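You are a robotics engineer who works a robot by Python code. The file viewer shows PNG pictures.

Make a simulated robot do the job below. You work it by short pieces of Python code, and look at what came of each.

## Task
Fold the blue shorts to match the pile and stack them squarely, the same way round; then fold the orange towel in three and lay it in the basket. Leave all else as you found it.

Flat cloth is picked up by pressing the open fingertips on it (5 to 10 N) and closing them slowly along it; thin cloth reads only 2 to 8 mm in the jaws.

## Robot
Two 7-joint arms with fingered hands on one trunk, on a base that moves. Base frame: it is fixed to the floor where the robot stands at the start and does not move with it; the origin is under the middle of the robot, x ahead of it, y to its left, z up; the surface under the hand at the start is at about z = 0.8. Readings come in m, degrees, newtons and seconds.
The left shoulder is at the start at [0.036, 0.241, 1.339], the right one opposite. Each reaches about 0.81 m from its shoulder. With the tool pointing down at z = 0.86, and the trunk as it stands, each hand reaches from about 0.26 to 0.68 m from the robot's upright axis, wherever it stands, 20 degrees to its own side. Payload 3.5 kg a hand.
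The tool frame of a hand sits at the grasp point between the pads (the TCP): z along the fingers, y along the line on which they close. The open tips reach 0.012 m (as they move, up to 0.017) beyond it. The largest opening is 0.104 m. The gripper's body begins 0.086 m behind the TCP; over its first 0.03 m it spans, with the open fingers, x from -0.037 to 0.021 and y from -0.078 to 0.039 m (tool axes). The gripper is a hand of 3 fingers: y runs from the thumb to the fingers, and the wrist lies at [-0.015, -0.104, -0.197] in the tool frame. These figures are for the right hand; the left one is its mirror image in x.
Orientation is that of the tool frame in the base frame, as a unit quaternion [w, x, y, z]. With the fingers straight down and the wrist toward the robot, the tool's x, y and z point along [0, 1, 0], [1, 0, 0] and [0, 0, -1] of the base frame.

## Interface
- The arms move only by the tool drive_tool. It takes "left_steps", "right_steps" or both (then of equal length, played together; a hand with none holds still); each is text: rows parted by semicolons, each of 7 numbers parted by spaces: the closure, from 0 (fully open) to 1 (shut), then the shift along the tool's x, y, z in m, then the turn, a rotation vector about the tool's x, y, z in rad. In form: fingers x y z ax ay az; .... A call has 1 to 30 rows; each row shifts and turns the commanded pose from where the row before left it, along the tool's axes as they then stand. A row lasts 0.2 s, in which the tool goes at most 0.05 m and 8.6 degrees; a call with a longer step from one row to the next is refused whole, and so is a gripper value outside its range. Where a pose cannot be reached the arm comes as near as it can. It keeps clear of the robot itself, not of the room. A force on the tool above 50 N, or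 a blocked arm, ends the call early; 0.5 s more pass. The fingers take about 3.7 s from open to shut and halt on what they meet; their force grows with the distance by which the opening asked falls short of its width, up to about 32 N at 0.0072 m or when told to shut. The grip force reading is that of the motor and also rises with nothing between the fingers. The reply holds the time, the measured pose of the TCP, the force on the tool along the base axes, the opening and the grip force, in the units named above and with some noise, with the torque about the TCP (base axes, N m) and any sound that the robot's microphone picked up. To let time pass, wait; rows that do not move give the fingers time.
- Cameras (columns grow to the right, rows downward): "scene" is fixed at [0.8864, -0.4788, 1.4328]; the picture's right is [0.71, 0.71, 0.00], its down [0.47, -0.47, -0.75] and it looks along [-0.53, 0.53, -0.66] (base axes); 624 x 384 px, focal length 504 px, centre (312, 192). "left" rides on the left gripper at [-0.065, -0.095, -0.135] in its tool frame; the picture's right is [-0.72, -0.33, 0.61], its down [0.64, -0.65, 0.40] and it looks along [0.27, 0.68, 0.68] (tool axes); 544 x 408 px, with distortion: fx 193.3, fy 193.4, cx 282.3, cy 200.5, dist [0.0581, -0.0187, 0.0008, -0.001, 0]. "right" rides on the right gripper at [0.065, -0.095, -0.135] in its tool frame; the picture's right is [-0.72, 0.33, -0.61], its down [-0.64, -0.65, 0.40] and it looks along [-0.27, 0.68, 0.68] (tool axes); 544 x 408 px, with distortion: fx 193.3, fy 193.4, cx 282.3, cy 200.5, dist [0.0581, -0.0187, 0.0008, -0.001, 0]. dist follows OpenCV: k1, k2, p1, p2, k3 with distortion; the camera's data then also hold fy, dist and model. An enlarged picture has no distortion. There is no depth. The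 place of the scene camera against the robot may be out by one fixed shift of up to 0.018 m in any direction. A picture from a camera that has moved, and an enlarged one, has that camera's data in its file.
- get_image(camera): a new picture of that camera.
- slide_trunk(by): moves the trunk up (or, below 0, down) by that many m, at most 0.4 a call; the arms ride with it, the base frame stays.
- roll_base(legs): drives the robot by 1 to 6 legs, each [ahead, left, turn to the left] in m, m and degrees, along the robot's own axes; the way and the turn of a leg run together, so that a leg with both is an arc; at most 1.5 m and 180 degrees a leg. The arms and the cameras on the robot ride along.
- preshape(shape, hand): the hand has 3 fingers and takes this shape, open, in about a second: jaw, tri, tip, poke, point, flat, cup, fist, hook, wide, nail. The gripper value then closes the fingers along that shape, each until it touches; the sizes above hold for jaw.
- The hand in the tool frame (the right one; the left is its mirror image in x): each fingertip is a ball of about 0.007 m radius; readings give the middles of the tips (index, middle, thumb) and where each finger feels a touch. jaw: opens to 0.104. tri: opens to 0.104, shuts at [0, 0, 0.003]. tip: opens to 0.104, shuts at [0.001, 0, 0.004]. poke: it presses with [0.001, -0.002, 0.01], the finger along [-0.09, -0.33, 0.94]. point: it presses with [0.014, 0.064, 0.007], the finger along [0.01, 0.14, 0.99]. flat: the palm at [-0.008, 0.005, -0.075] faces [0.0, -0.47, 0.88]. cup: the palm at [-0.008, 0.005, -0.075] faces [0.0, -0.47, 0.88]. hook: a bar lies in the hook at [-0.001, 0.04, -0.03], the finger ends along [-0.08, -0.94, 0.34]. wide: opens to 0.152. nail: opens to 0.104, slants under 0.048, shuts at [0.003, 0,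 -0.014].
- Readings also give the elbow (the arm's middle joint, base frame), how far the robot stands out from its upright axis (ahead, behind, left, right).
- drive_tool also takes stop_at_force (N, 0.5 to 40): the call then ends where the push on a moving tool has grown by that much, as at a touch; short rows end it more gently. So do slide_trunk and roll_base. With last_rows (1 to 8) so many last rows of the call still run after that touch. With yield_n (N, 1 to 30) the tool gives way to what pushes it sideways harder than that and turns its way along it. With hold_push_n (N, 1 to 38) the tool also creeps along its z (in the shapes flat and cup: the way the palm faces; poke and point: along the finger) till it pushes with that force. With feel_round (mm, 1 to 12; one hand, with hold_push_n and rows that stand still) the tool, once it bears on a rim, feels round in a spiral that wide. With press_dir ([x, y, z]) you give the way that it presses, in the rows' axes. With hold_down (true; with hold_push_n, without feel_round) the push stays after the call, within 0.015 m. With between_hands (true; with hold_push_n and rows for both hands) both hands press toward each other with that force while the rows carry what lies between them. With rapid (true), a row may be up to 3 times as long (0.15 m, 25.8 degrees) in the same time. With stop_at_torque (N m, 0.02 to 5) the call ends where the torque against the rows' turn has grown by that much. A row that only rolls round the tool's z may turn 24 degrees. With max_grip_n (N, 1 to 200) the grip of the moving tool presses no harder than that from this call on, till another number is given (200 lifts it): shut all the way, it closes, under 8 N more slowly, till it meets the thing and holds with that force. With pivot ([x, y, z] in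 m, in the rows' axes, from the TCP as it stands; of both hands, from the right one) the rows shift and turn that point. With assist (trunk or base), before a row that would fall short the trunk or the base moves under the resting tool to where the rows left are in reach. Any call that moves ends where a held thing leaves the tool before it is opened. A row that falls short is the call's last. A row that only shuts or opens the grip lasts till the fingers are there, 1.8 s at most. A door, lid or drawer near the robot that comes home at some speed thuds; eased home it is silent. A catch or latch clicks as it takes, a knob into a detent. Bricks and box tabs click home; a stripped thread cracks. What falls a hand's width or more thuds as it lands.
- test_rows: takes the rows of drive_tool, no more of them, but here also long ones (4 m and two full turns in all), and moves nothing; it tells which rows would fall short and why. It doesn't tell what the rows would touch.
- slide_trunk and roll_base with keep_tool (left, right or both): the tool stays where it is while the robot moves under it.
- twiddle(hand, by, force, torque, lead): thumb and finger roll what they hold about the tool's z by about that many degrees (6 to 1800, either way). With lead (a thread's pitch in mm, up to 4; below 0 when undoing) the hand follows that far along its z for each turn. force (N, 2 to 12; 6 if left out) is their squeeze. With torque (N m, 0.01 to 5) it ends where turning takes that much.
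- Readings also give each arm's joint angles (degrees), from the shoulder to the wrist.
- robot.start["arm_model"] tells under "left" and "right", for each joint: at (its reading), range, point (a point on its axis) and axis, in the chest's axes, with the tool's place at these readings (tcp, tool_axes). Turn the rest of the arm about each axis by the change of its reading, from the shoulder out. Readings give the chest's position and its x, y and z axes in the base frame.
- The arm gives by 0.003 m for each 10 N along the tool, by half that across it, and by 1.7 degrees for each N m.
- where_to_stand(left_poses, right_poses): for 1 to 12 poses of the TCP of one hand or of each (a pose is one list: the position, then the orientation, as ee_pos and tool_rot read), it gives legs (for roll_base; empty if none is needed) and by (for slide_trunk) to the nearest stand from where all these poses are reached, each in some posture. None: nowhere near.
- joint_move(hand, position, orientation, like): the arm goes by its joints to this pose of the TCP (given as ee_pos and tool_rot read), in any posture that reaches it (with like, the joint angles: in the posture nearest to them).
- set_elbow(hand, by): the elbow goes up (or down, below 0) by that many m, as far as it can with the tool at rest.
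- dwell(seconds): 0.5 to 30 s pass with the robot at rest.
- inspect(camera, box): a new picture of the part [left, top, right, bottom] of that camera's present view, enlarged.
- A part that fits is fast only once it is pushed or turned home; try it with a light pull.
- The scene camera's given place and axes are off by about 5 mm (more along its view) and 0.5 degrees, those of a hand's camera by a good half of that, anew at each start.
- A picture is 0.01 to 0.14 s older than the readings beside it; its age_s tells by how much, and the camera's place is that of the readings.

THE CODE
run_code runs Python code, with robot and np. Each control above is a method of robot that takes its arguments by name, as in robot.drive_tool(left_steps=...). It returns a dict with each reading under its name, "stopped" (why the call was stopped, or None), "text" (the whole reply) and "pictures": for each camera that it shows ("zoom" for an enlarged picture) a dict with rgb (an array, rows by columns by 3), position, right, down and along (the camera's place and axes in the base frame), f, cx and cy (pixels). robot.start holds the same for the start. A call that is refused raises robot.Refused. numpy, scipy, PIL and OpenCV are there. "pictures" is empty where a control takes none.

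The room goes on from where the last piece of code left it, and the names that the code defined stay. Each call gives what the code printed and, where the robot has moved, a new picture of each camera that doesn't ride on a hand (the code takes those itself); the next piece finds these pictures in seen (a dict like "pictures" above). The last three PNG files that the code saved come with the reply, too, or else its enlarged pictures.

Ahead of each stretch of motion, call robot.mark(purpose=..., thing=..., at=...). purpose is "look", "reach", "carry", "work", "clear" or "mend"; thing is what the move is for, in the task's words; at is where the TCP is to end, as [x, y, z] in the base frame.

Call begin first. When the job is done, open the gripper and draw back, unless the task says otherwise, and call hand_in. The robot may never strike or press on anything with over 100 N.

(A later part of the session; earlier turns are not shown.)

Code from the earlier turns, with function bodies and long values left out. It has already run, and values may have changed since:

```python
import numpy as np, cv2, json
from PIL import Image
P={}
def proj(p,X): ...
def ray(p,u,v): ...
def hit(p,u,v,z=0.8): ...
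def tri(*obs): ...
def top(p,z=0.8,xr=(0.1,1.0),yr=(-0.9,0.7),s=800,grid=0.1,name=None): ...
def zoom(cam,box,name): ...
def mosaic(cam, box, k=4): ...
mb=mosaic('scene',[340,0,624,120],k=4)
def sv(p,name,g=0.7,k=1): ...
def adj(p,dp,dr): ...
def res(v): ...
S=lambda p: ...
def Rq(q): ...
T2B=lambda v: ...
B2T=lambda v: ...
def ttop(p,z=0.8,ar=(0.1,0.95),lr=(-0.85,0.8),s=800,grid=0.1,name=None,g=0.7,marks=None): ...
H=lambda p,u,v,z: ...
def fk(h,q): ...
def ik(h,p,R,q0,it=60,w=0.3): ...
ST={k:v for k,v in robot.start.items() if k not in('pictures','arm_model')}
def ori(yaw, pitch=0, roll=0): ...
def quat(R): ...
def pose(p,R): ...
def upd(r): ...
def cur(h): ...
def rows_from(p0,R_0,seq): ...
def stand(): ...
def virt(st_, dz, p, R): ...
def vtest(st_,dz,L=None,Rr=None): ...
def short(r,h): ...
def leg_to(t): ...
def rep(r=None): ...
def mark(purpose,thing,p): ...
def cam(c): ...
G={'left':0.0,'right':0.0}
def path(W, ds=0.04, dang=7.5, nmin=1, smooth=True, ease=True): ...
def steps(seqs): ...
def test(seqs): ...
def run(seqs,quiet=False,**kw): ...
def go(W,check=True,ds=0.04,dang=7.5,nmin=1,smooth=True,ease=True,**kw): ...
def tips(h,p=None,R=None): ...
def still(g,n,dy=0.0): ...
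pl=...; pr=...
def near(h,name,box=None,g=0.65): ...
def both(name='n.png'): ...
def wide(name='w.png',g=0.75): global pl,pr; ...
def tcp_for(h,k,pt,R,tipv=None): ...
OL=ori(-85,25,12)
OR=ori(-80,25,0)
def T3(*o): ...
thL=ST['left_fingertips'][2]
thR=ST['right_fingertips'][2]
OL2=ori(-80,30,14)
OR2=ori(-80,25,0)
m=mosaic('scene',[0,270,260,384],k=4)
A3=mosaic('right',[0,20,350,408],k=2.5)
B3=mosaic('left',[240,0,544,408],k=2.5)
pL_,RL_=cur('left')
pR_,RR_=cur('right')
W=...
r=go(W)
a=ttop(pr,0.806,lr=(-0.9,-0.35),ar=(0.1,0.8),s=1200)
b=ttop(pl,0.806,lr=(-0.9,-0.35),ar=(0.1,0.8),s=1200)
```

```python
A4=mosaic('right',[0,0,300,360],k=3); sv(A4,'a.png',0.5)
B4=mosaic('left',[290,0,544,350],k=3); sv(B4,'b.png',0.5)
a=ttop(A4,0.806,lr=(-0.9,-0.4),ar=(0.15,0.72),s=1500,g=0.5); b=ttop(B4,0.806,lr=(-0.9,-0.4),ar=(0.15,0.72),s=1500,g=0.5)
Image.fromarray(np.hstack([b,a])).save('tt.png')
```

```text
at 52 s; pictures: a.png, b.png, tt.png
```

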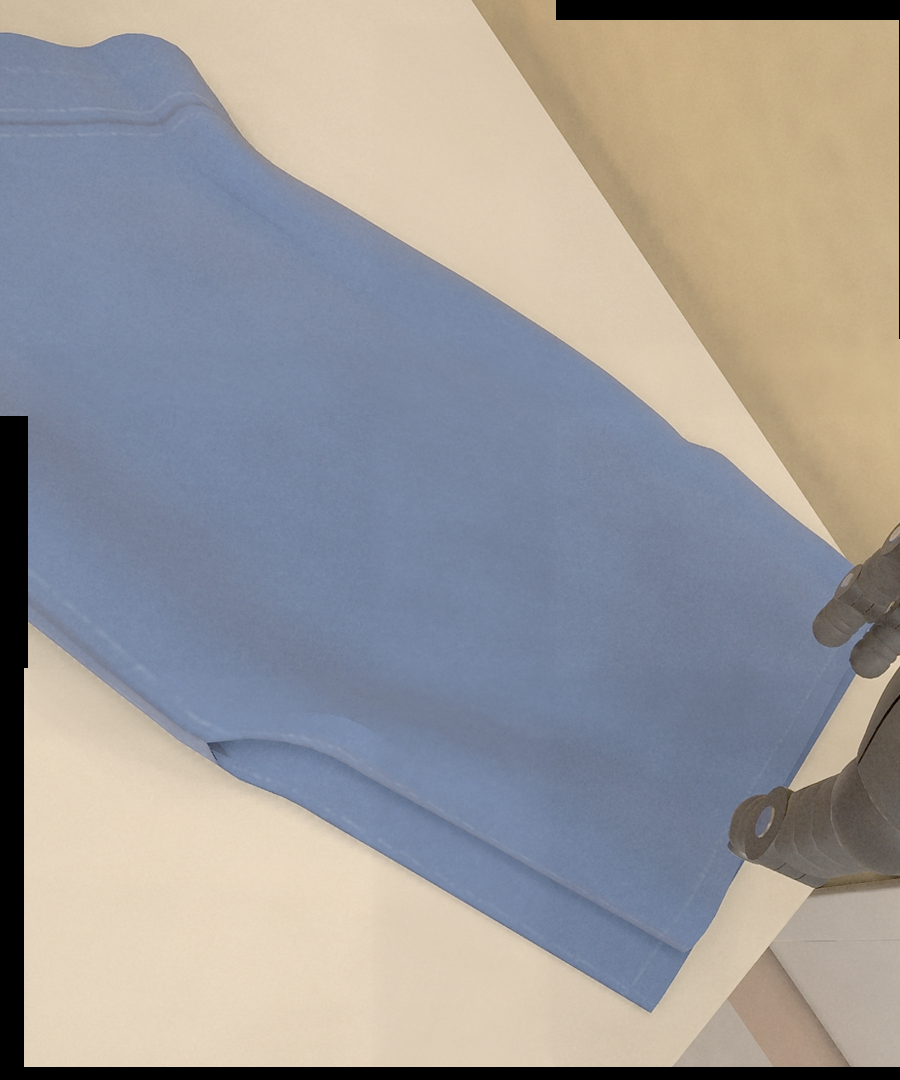

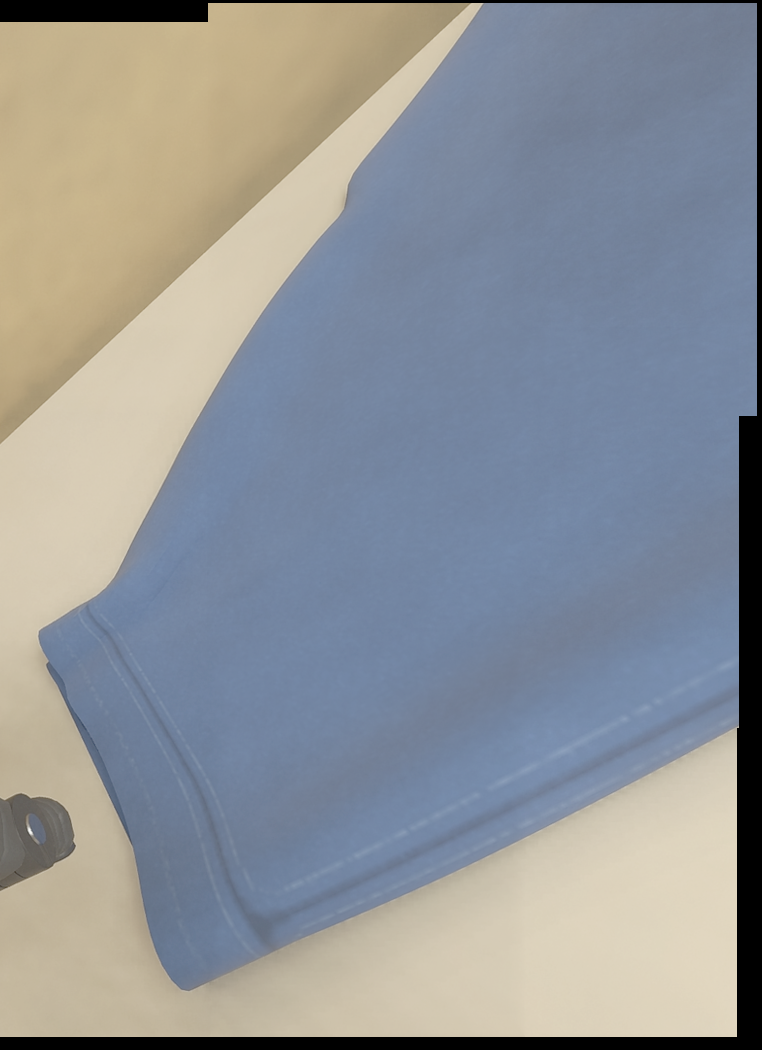

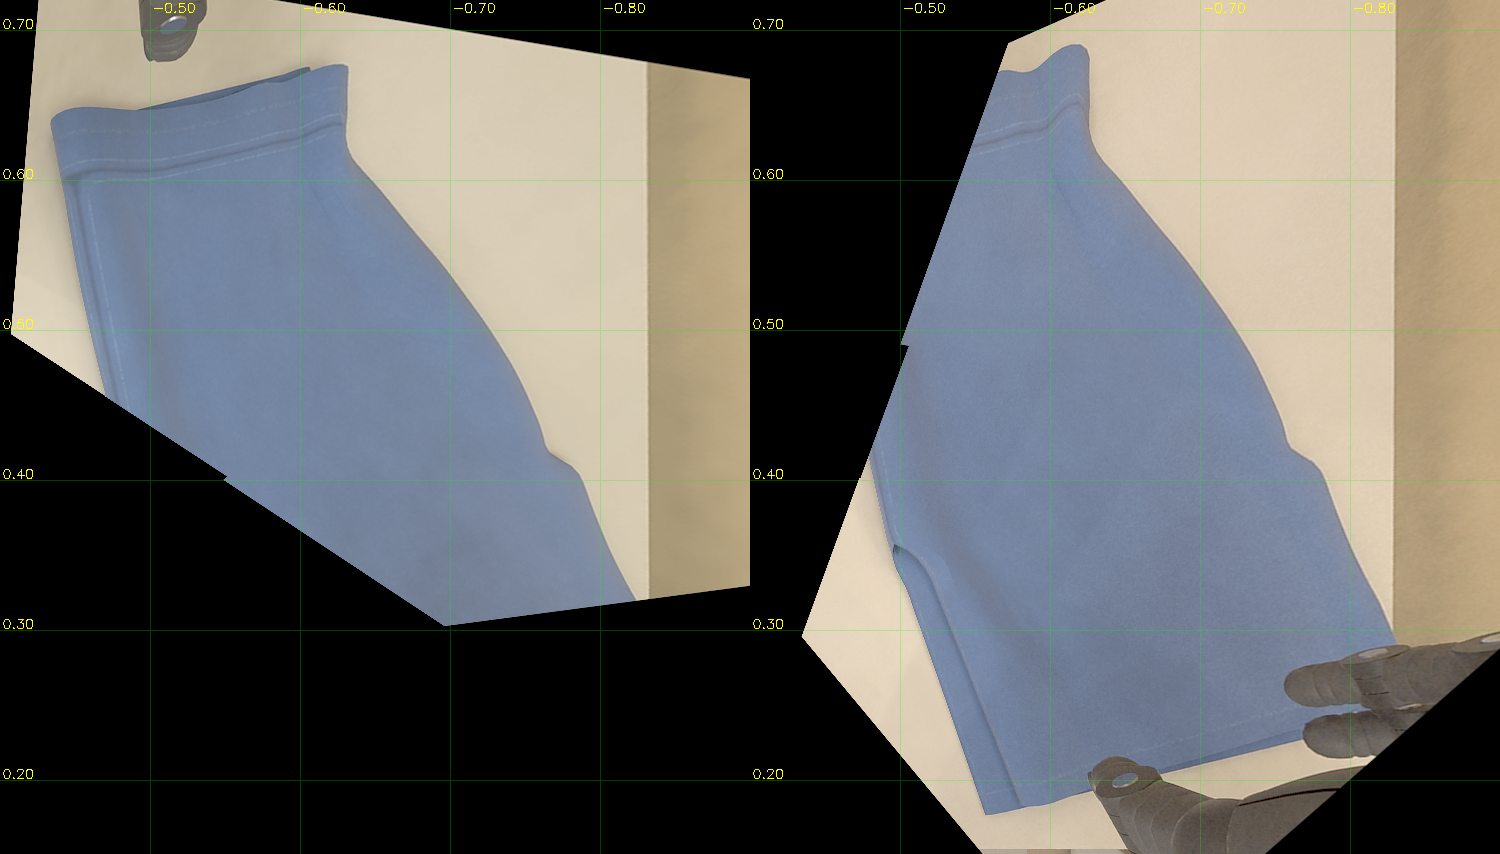

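```python
s0=S(P['scene'])
print('side table top edge',[H(s0,u,v,0.8) for u,v in [(345,43),(267,16)]], 'leg foot',H(s0,102,129,0.0))
print('side table @0.75',[H(s0,u,v,0.75) for u,v in [(345,43),(267,16)]])
mb_=S(mb)
print('basket foot',H(mb_,765,406,0.8),H(mb_,160,254,0.8))
for z in [0.87,0.88,0.89,0.90]: print(z,'rim',H(mb_,820,289,z),H(mb_,150,130,z),H(mb_,935,105,z),H(mb_,905,82,z),H(mb_,852,272,z),H(mb_,135,110,z))
O=np.array([0.357,-0.495,0]); U=np.array([0.978,0.208,0]); V=np.array([0.208,-0.978,0])
gL=O+0.02*U+0.042*V; gR=O+0.02*U+0.243*V; print(gL,gR)
OL=ori(12,0,0); OR=ori(12,0,-10)
for st_ in [(-0.06,-0.30,-35),(-0.08,-0.32,-25),(-0.10,-0.36,-20),(-0.12,-0.40,-15),(-0.08,-0.38,-30)]:
    r=vtest(st_,0,[(gL+[0,0.1,0.95],ori(-30)),(gL+[0,0,0.9],OL),(gL+[0,0,0.81],OL),(gL+[0,0.03,1.1],ori(5,25))],[(gR+[-0.1,0.1,0.95],ori(-30)),(gR+[0,0,0.9],OR),(gR+[0,0,0.81],OR),(gR+[0,0.03,1.1],ori(5,25))])
    print(st_,short(r,'left'),'|',short(r,'right'))
```

```text
side table top edge [array([0.1182, 0.5179, 0.8   ]), array([-0.1807,  0.5608,  0.8   ])] leg foot [-1.2426  0.5646 -0.    ]
side table @0.75 [array([0.069 , 0.6138, 0.75  ]), array([-0.2537,  0.6601,  0.75  ])]
basket foot [0.6445 0.4686 0.8   ] [0.2562 0.4571 0.8   ]
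0.87 rim [0.6514 0.4866 0.87  ] [0.23   0.4825 0.87  ] [0.6612 0.7894 0.87  ] [0.6368 0.8188 0.87  ] [0.6628 0.5173 0.87  ] [0.2079 0.5057 0.87  ]
0.88 rim [0.6529 0.4655 0.88  ] [0.2391 0.4616 0.88  ] [0.6625 0.763  0.88  ] [0.6386 0.7918 0.88  ] [0.6641 0.4957 0.88  ] [0.2174 0.4844 0.88  ]
0.89 rim [0.6544 0.4445 0.89  ] [0.2481 0.4406 0.89  ] [0.6639 0.7365 0.89  ] [0.6403 0.7648 0.89  ] [0.6654 0.4742 0.89  ] [0.2268 0.463  0.89  ]
0.9 rim [0.6559 0.4235 0.9   ] [0.2572 0.4196 0.9   ] [0.6652 0.71   0.9   ] [0.6421 0.7378 0.9   ] [0.6667 0.4526 0.9   ] [0.2363 0.4416 0.9   ]
[ 0.385296 -0.531916  0.      ] [ 0.427104 -0.728494  0.      ]
(-0.06, -0.3, -35) ok | ok
(-0.08, -0.32, -25) ok | ok
(-0.1, -0.36, -20) ok | ok
(-0.12, -0.4, -15) ok | ok
(-0.08, -0.38, -30) ok | ok
at 52 s; pictures: scene
```

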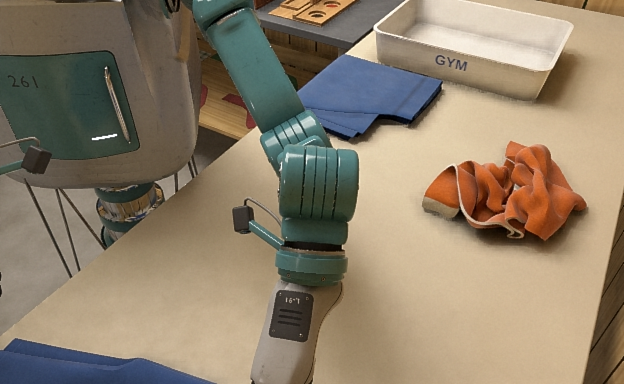

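```python
mark('reach','blue shorts',gR+[0,0,0.82])
r=robot.roll_base(legs=[leg_to((-0.08,-0.31,-26))]); rep(r)
if not r['stopped']:
    W={'left':[(0.3,[0.50,-0.42,0.93],ori(-15,0,3)),(0.12,gL+[0,0,0.875],OL)],'right':[(0.3,[0.41,-0.65,0.94],ori(-14,0,-6)),(0.12,gR+[0,0,0.875],OR)]}
    r=go(W)
    wide()
    tl=tips('left',gL+[0,0,0.82],OL); tr=tips('right',gR+[0,0,0.82],OR)
    mk=[[t] for t in list(tl)+list(tr)]
    a=ttop(pr,0.808,lr=(-0.9,-0.4),ar=(0.15,0.72),s=1400,marks=mk); b=ttop(pl,0.808,lr=(-0.9,-0.4),ar=(0.15,0.72),s=1400,marks=mk)
    Image.fromarray(np.hstack([b,a])).save('tt.png')
```

```text
stopped: None  t= 54.0
left [ 0.645  -0.2892  0.9405] z [ 0.16  0.03 -0.99] y [ 0.68 -0.73  0.09] w 0.0543 gf 0.0 F [ 0.2 -0.1  0.3] elb [ 0.34 -0.1   0.99] q [ 51  26  -4  85  33 -84 -19]
right [ 0.3826 -0.5431  0.9591] z [-0. -0. -1.] y [ 0.75 -0.67 -0.  ] w 0.0559 gf 0.0 F [-0.  -0.1 -0.2] elb [ 0.14 -0.72  1.16] q [ 97  10 -90  99  52 -98 101]
stand [ -0.082  -0.309 -26.5  ] chest [-0.03  -0.335  1.172] [ 0.153 -0.033  0.988] [0.71, 0.24, 0.43, 0.32]
stopped: None  t= 56.5
["left joints allow a turn about the tool's z of: [190.0, -70.0]", "right joints allow a turn about the tool's z of: [50.0, -60.0]"]
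left [ 0.3854 -0.5324  0.8759] z [ 0.  0. -1.] y [0.98 0.21 0.  ] w 0.0907 gf 0.1 F [0.5 0.1 0.7] elb [ 0.33 -0.27  1.03] q [  71    1  -75   87   24 -115  105]
right [ 0.4278 -0.7291  0.8751] z [ 0.03 -0.17 -0.98] y [ 0.98  0.21 -0.  ] w 0.0907 gf 0.0 F [-0.1  0.8  0.2] elb [ 0.06 -0.8   1.13] q [ 91  33 -96  79  66 -44  15]
stand [ -0.082  -0.309 -26.5  ] chest [-0.03  -0.335  1.171] [ 0.153 -0.033  0.988] [0.71, 0.24, 0.3, 0.45]
at 57 s; pictures: scene, w.png, tt.png
```

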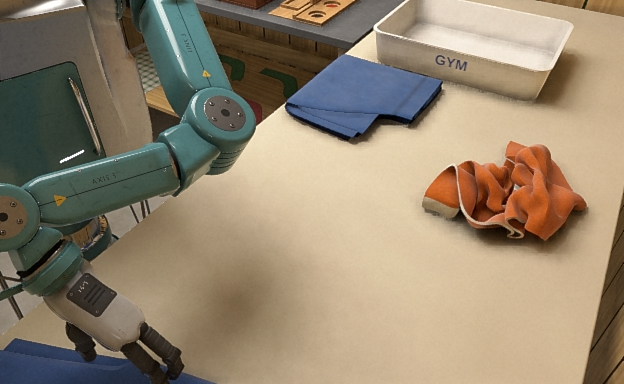

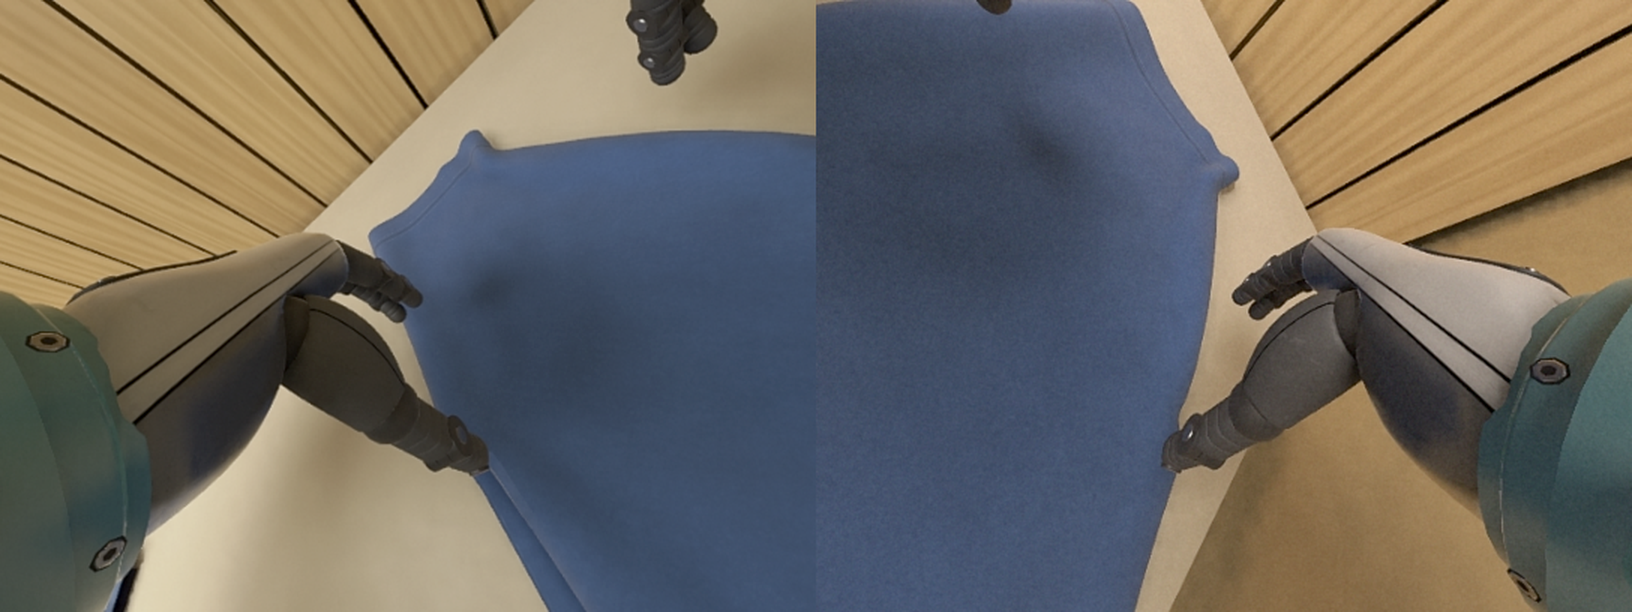

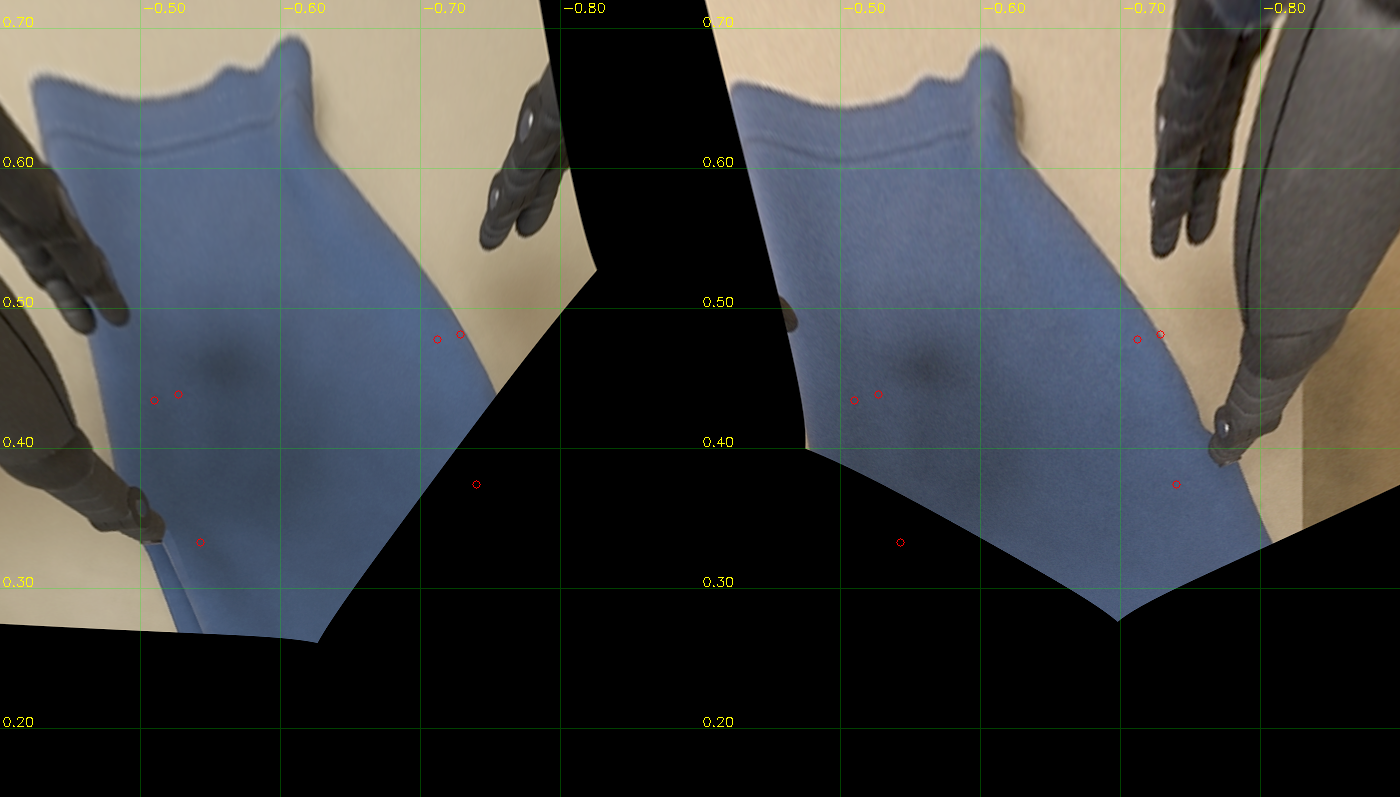

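```python
r=robot.set_elbow(hand='right',by=-0.14); rep(r)
gL=O+0.02*U+0.036*V; gR=O+0.02*U+0.218*V; OL=ori(12,0,-6); OR=ori(13,0,-5)
mark('reach','blue shorts',gR+[0,0,0.818])
s=path({'left':[(0.12,gL+[0,0,0.838],OL)],'right':[(0.12,gR+[0,0,0.838],OR)]},ds=0.02); t=test(s); print(t)
if 'every' in t:
    r=run(s)
    if not r['stopped']:
        r=robot.drive_tool(left_steps=still(0.12,9),right_steps=still(0.12,9),hold_push_n=8); rep(r)
wide()
```

```text
stopped: None  t= 58.3
left [ 0.3852 -0.5323  0.8756] z [ 0. -0. -1.] y [0.98 0.21 0.  ] w 0.0907 gf 0.0 F [0.7 0.  0.6] elb [ 0.33 -0.27  1.03] q [  71    2  -74   87   24 -115  105]
right [ 0.4275 -0.7288  0.8755] z [ 0.03 -0.17 -0.99] y [ 0.98  0.21 -0.  ] w 0.0907 gf 0.1 F [ 0.2  0.3 -0.1] elb [ 0.05 -0.74  0.99] q [ 58  19 -36  79  38 -73 -10]
stand [ -0.082  -0.309 -26.5  ] chest [-0.03  -0.335  1.171] [ 0.154 -0.034  0.988] [0.71, 0.24, 0.3, 0.4]
every row is in reach
stopped: None  t= 59.4
["left joints allow a turn about the tool's z of: [100.0, -90.0]", "right joints allow a turn about the tool's z of: [40.0, -50.0]"]
left [ 0.3838 -0.5266  0.8376] z [ 0.02 -0.1  -0.99] y [0.98 0.21 0.  ] w 0.0907 gf 0.0 F [-0.   0.3  0.8] elb [ 0.33 -0.24  1.02] q [  68    6  -80   91   22 -108  113]
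right [ 0.422  -0.7042  0.8375] z [ 0.02 -0.09 -1.  ] y [0.97 0.22 0.  ] w 0.0907 gf 0.0 F [ 0.4 -0.2  0.2] elb [ 0.05 -0.73  0.98] q [ 54  18 -36  77  40 -69 -11]
stand [ -0.082  -0.309 -26.5  ] chest [-0.031 -0.335  1.172] [ 0.152 -0.033  0.988] [0.69, 0.24, 0.31, 0.39]
stopped: None  t= 61.8
["left joints allow a turn about the tool's z of: [100.0, -80.0]", "right joints allow a turn about the tool's z of: [40.0, -50.0]"]
left [ 0.3845 -0.5278  0.8153] z [ 0.03 -0.1  -0.99] y [0.98 0.21 0.01] w 0.0905 gf 0.1 F [-0.2  0.   5.3] elb [ 0.32 -0.24  1.01] q [  66    6  -81   88   20 -105  113]
right [ 0.4228 -0.7053  0.8141] z [ 0.03 -0.08 -1.  ] y [0.97 0.22 0.01] w 0.0926 gf 0.0 F [0.4 0.7 6.6] elb [ 0.04 -0.72  0.97] q [ 52  17 -36  74  39 -65 -13]
stand [ -0.082  -0.309 -26.5  ] chest [-0.032 -0.334  1.172] [ 0.151 -0.033  0.988] [0.7, 0.24, 0.3, 0.39]
at 62 s; pictures: scene, w.png
```

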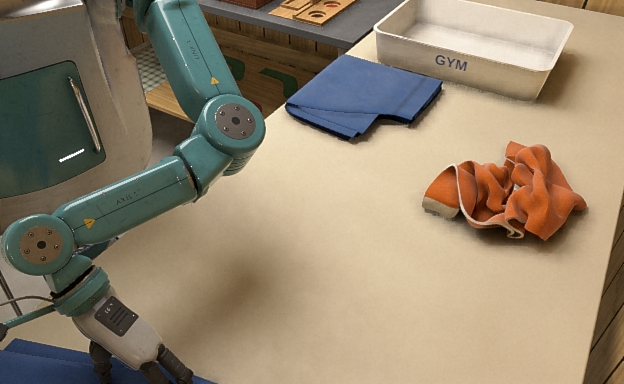

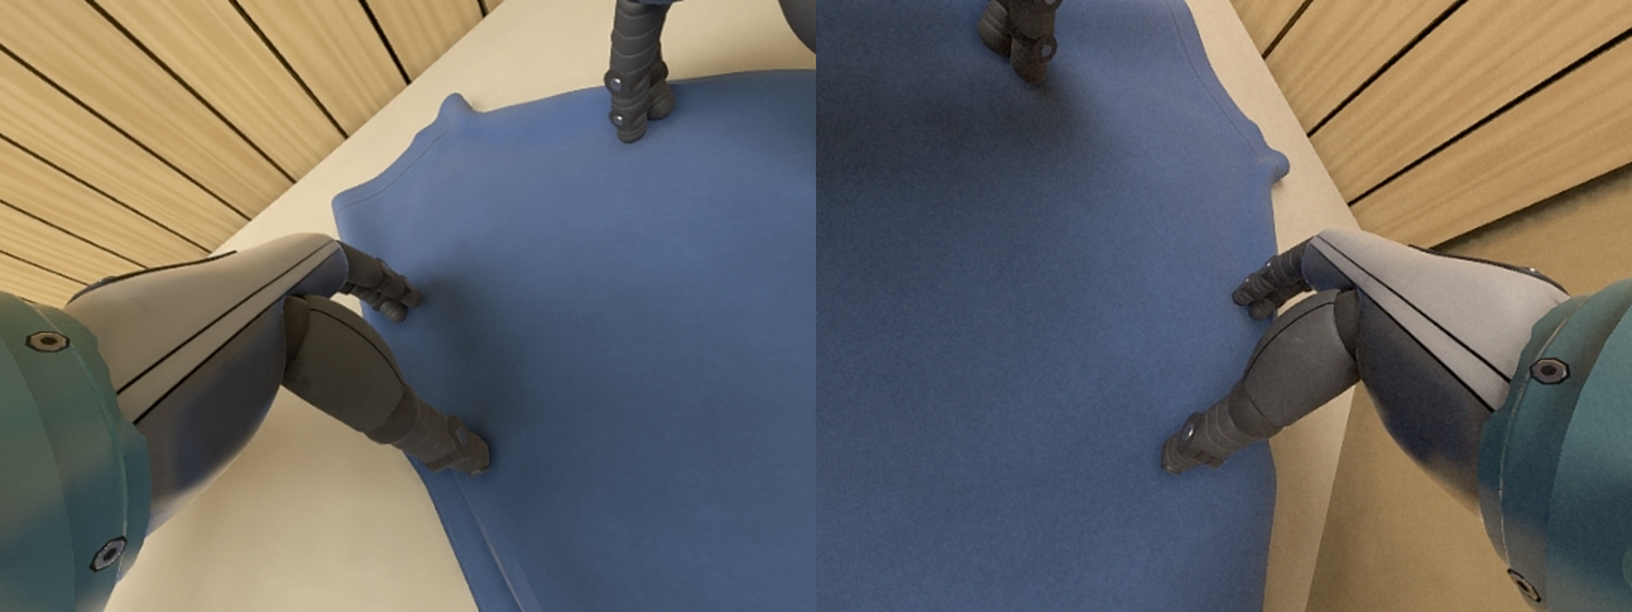

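```python
mark('work','blue shorts',gR+[0,0,0.815])
st_=still(0.12,2)+'; '+still((0.12,1.0),19)+'; '+still(1.0,2)
r=robot.drive_tool(left_steps=st_,right_steps=st_,hold_push_n=8); G['left']=G['right']=1.0; rep(r)
print(ST['left_fingertips'],ST['right_fingertips'])
wide(); both()
```

```text
stopped: None  t= 74.5
["left joints allow a turn about the tool's z of: [100.0, -80.0]", "right joints allow a turn about the tool's z of: [40.0, -50.0]"]
left [ 0.3854 -0.5287  0.8147] z [ 0.03 -0.1  -0.99] y [0.98 0.21 0.01] w 0.0092 gf 32.3 F [2.3 0.6 8.4] elb [ 0.32 -0.24  1.01] q [  66    6  -81   88   20 -104  113]
right [ 0.4239 -0.7063  0.8142] z [ 0.03 -0.09 -1.  ] y [0.97 0.22 0.01] w 0.0084 gf 31.9 F [-0.5  0.4  9.2] elb [ 0.04 -0.72  0.97] q [ 52  17 -36  74  39 -65 -13]
stand [ -0.082  -0.309 -26.5  ] chest [-0.032 -0.334  1.172] [ 0.151 -0.033  0.988] [0.68, 0.24, 0.3, 0.39]
[[-0.0087, 0.0084, 0.0036], [0.0103, 0.0119, 0.0025], [-0.003, -0.0069, 0.0011]] [[0.0079, 0.0101, 0.0031], [-0.0112, 0.0097, 0.0026], [0.0008, -0.0078, 0.0006]]
at 75 s; pictures: scene, w.png, n.png
```

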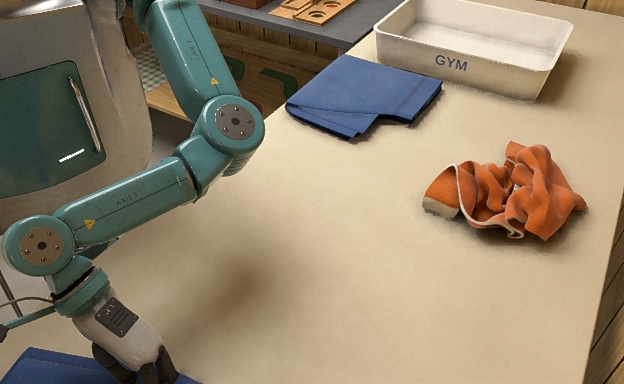

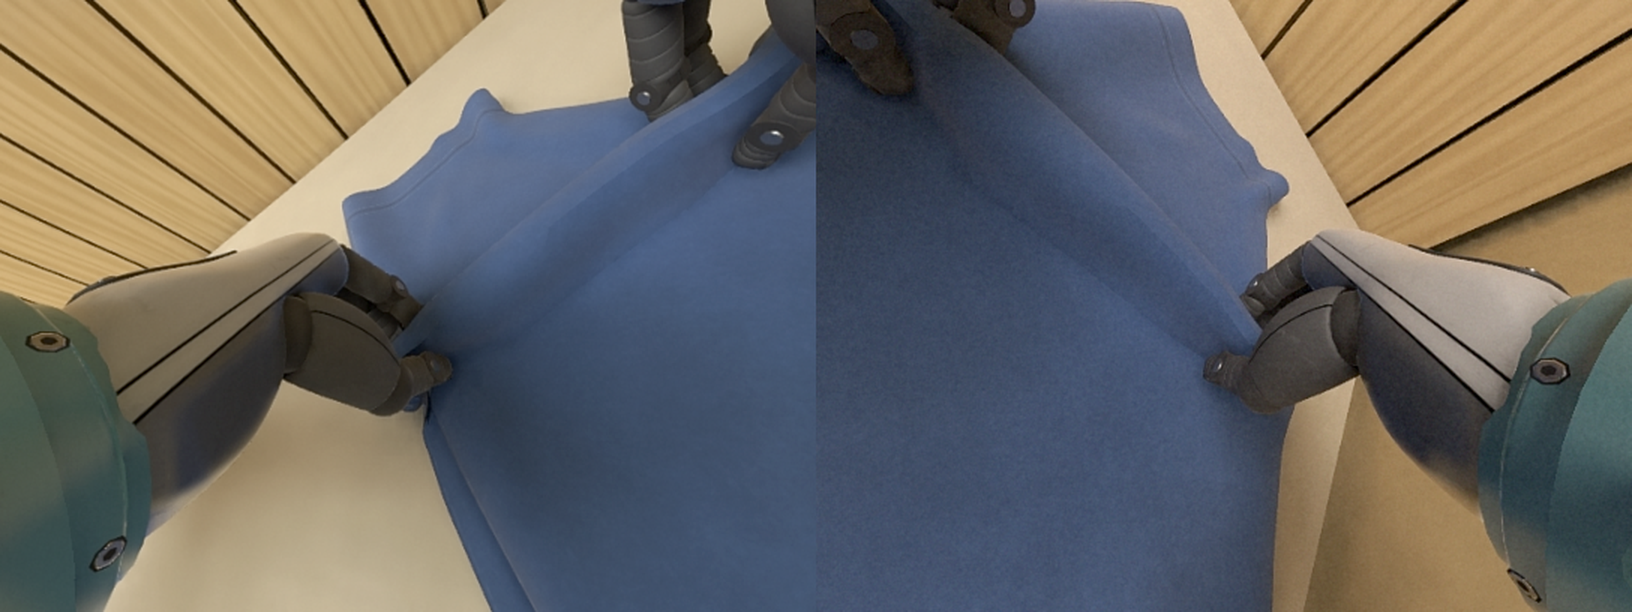

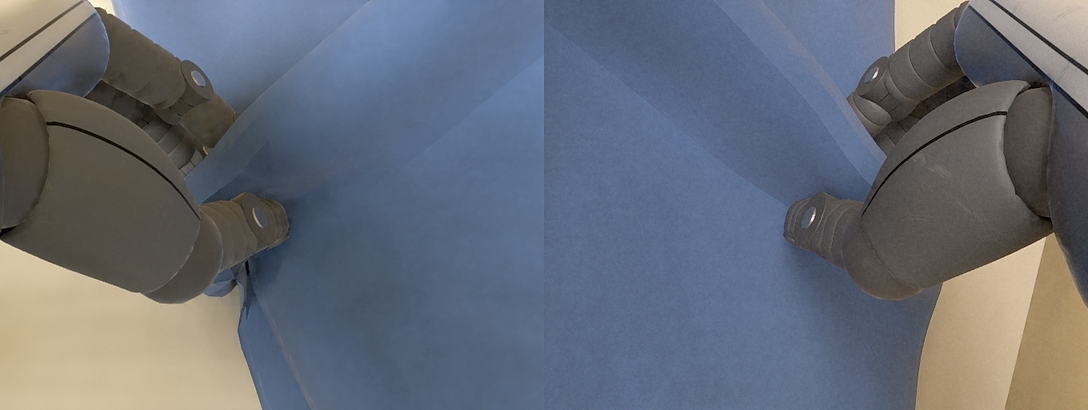

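```python
mark('carry','blue shorts',[0.41,-0.66,0.93])
pL_,RL_=cur('left'); pR_,RR_=cur('right')
DH=np.linalg.norm((pL_-pR_)[:2]); print(DH)
def pair(c,yaw,pitch,rl=-5,rr=-5,d=None):
    d=d or DH; n=np.array([-np.sin(np.radians(yaw)),np.cos(np.radians(yaw)),0])
    return (np.array(c)+n*d/2,ori(yaw,pitch,rl)),(np.array(c)-n*d/2,ori(yaw,pitch,rr))
def pairW(lst,g=1.0):
    W={'left':[],'right':[]}
    for x in lst:
        a,b=pair(*x); W['left'].append((g,)+a); W['right'].append((g,)+b)
    return W
c0=(pL_+pR_)/2; y0=np.degrees(np.arctan2(-(pL_-pR_)[0],(pL_-pR_)[1])); print(c0,y0)
r=go(pairW([(c0+[0,0.002,0.04],y0,0),(c0+[0,0.03,0.12],y0-3,3)]),ds=0.025)
wide()
m=mosaic('scene',[0,180,300,384],k=3); sv(m,'m.png',0.5)
```

```text
0.1817033296337742
[ 0.40464167 -0.61747843  0.81445   ] 12.238134816699711
stopped: None  t= 76.3
["left joints allow a turn about the tool's z of: [260.0, -60.0]", "right joints allow a turn about the tool's z of: [40.0, -80.0]"]
left [ 0.3903 -0.4976  0.9296] z [ 0.05 -0.08 -1.  ] y [0.99 0.16 0.04] w 0.0038 gf 32.6 F [ 0.4 -0.8 -0.4] elb [ 0.37 -0.22  1.1 ] q [  85   13  -84  104   41 -113  118]
right [ 0.4185 -0.6775  0.9284] z [ 0.06 -0.08 -1.  ] y [0.99 0.17 0.05] w 0.0051 gf 31.8 F [-0.2  0.5 -1.5] elb [ 0.06 -0.73  0.99] q [ 58  17 -34  90  37 -82   1]
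stand [ -0.082  -0.309 -26.5  ] chest [-0.03  -0.335  1.171] [ 0.153 -0.033  0.988] [0.66, 0.24, 0.33, 0.39]
at 77 s; pictures: scene, w.png, m.png
```

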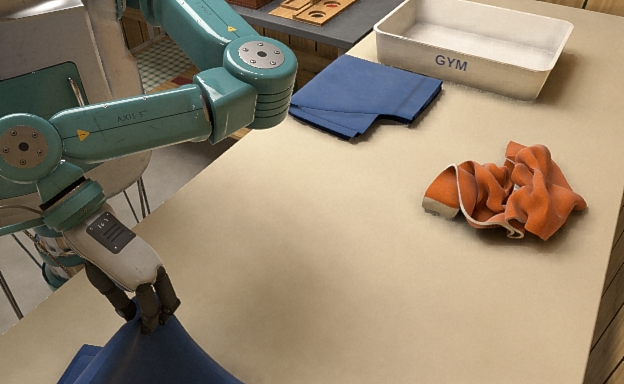

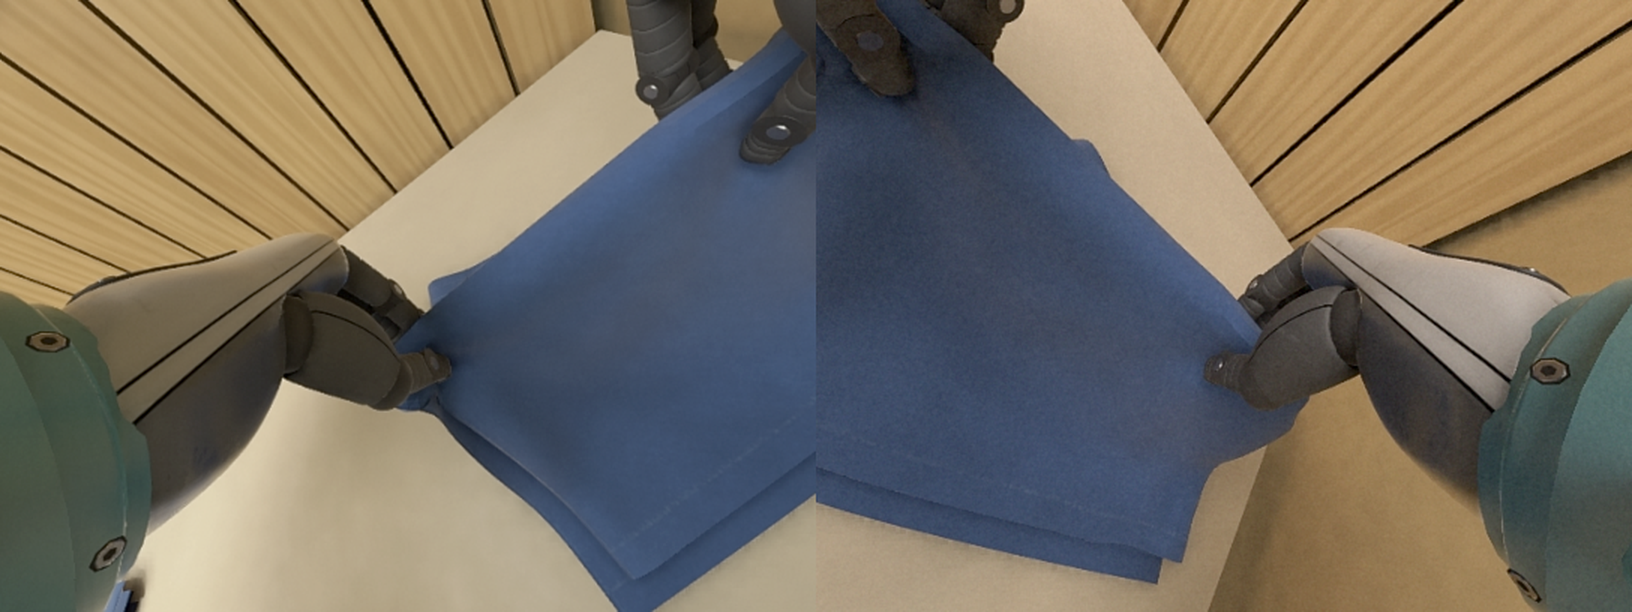

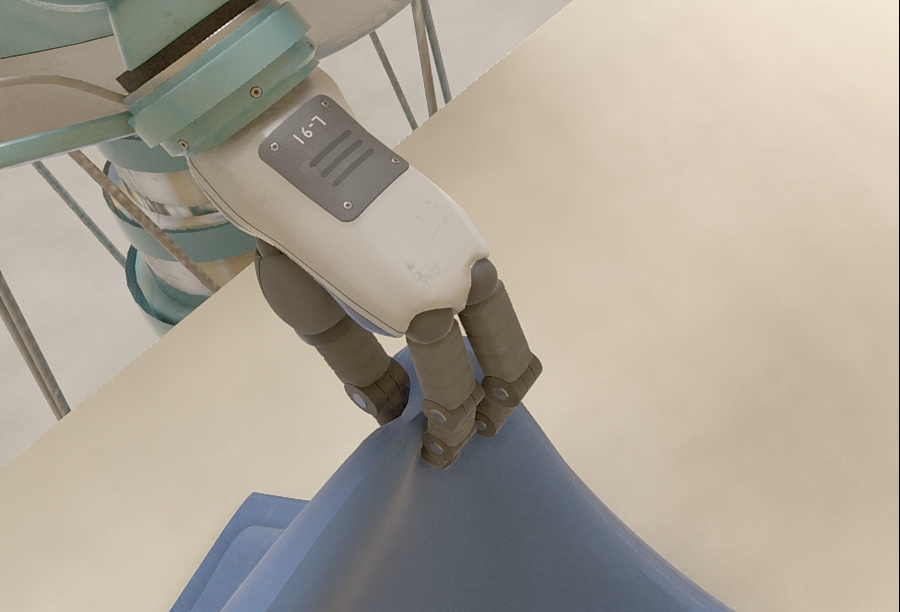

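```python
mk=[[cur('left')[0]],[cur('right')[0]]]
a=ttop(pr,0.804,lr=(-0.9,-0.4),ar=(0.15,0.72),s=1400,marks=mk); b=ttop(pl,0.804,lr=(-0.9,-0.4),ar=(0.15,0.72),s=1400,marks=mk)
Image.fromarray(np.hstack([b,a])).save('tt.png')
sv(mosaic('right',[170,200,370,400],k=4),'a.png',0.5); sv(mosaic('left',[230,200,450,408],k=4),'b.png',0.5)
```

```text
at 77 s; pictures: tt.png, a.png, b.png
```

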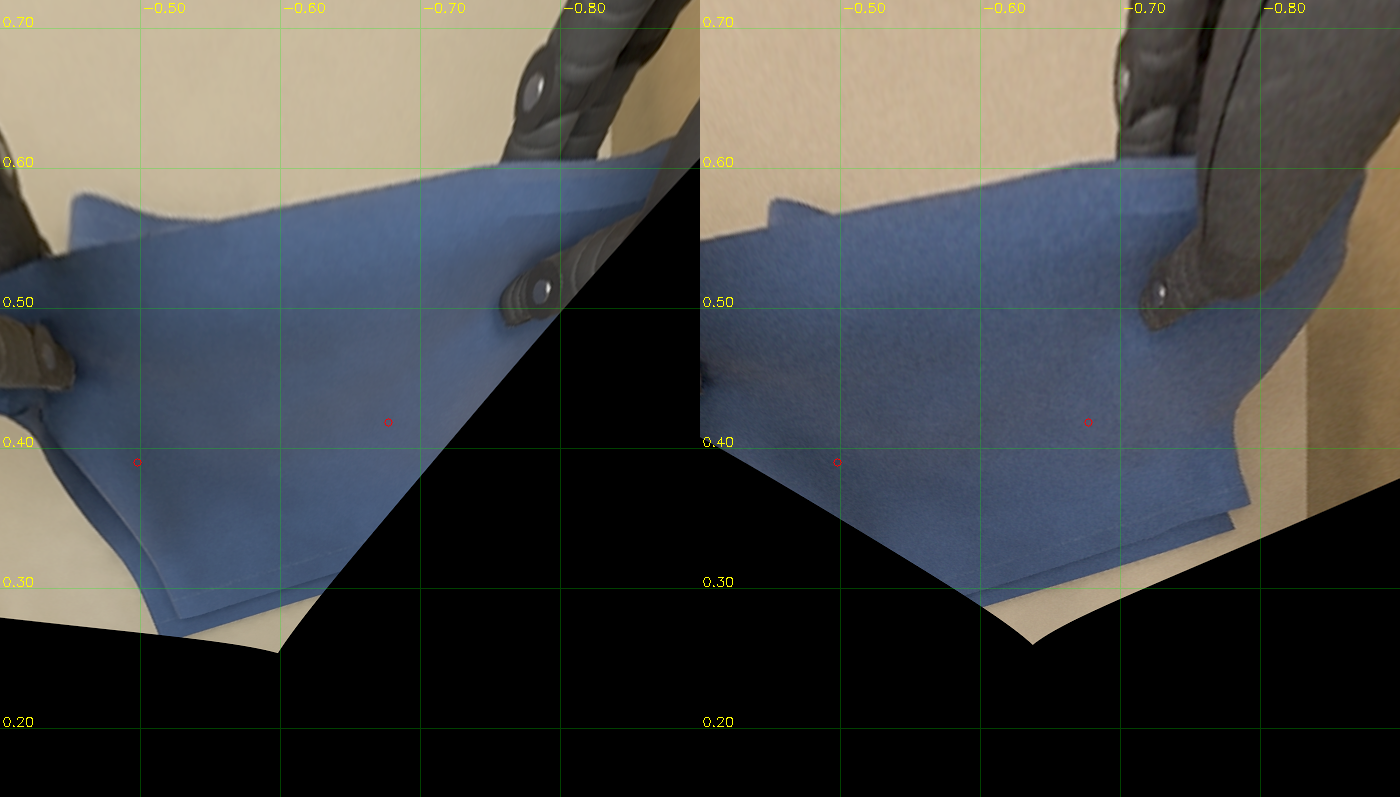

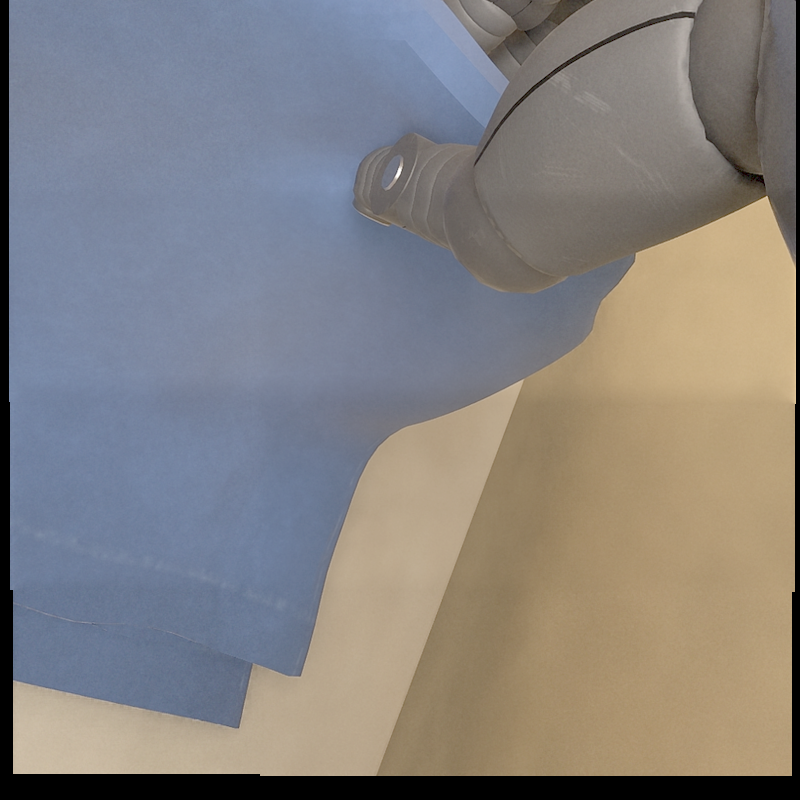

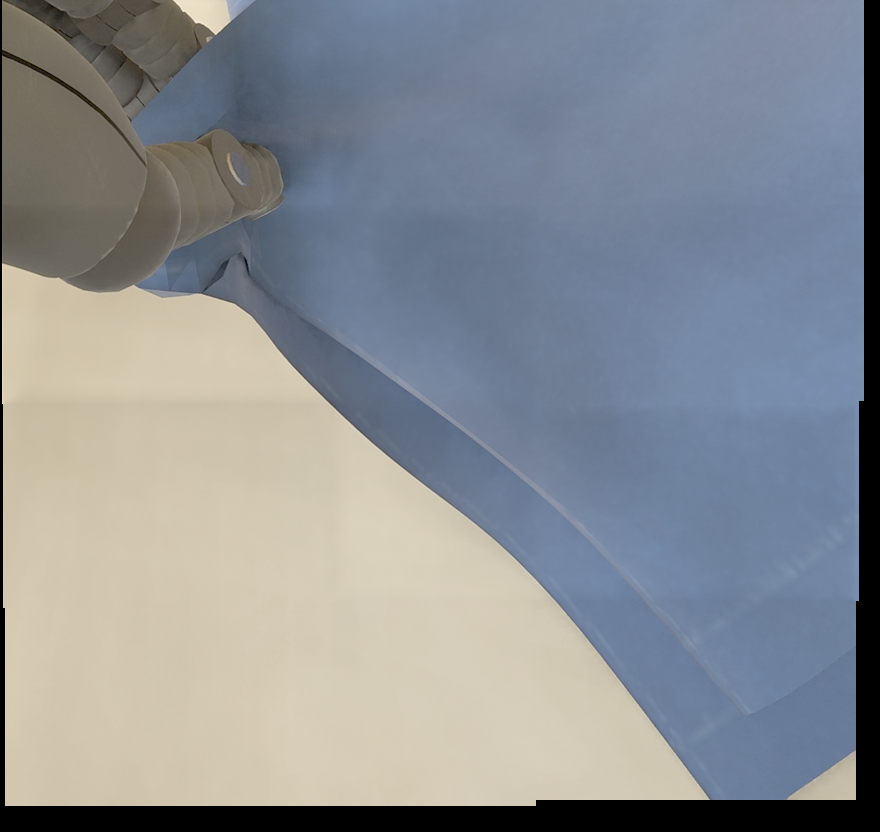

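```python
mark('carry','blue shorts',[0.33,0.27,1.11])
W=pairW([([0.415,-0.575,1.02],4,8),([0.445,-0.565,1.085],-12,18,-2,-2),([0.49,-0.56,1.115],-30,25,0,0)])
r=go(W,ds=0.035,dang=6)
if r and not r['stopped']:
    wide('w0.png')
    r=robot.roll_base(legs=[leg_to((-0.30,0.16,5))]); rep(r)
    wide()
```

```text
stopped: None  t= 79.0
["left joints allow a turn about the tool's z of: [140.0, -140.0]", "right joints allow a turn about the tool's z of: [30.0, -140.0]"]
left [ 0.5345 -0.4819  1.1164] z [ 0.37 -0.21 -0.9 ] y [ 0.78 -0.46  0.43] w 0.0027 gf 31.6 F [-0.9 -1.8 -0.3] elb [ 0.39 -0.1   1.25] q [118  36 -98 106  45 -68  79]
right [ 0.4455 -0.6393  1.1151] z [ 0.36 -0.22 -0.91] y [ 0.78 -0.46  0.42] w 0.0038 gf 32.1 F [ 0.7  0.3 -2.2] elb [ 0.12 -0.72  1.08] q [  79   11  -50  101   11 -101   52]
stand [ -0.082  -0.309 -26.5  ] chest [-0.03  -0.335  1.172] [ 0.153 -0.033  0.988] [0.66, 0.24, 0.46, 0.34]
stopped: None  t= 83.2
left [0.3102 0.3409 1.1159] z [ 0.42  0.02 -0.91] y [0.91 0.03 0.42] w 0.0027 gf 31.6 F [ 0.3 -2.2 -0.3] elb [-0.02  0.59  1.25] q [118  36 -98 106  45 -68  79]
right [0.3175 0.1604 1.1148] z [ 0.42  0.01 -0.91] y [0.91 0.03 0.42] w 0.0038 gf 31.6 F [ 0.4  0.8 -1.9] elb [ 0.09 -0.08  1.08] q [  79   11  -49  102   11 -101   52]
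stand [-0.305  0.162  5.5  ] chest [-0.247  0.168  1.172] [0.147 0.053 0.988] [0.66, 0.24, 0.46, 0.34]
at 84 s; pictures: scene, w0.png, w.png
```

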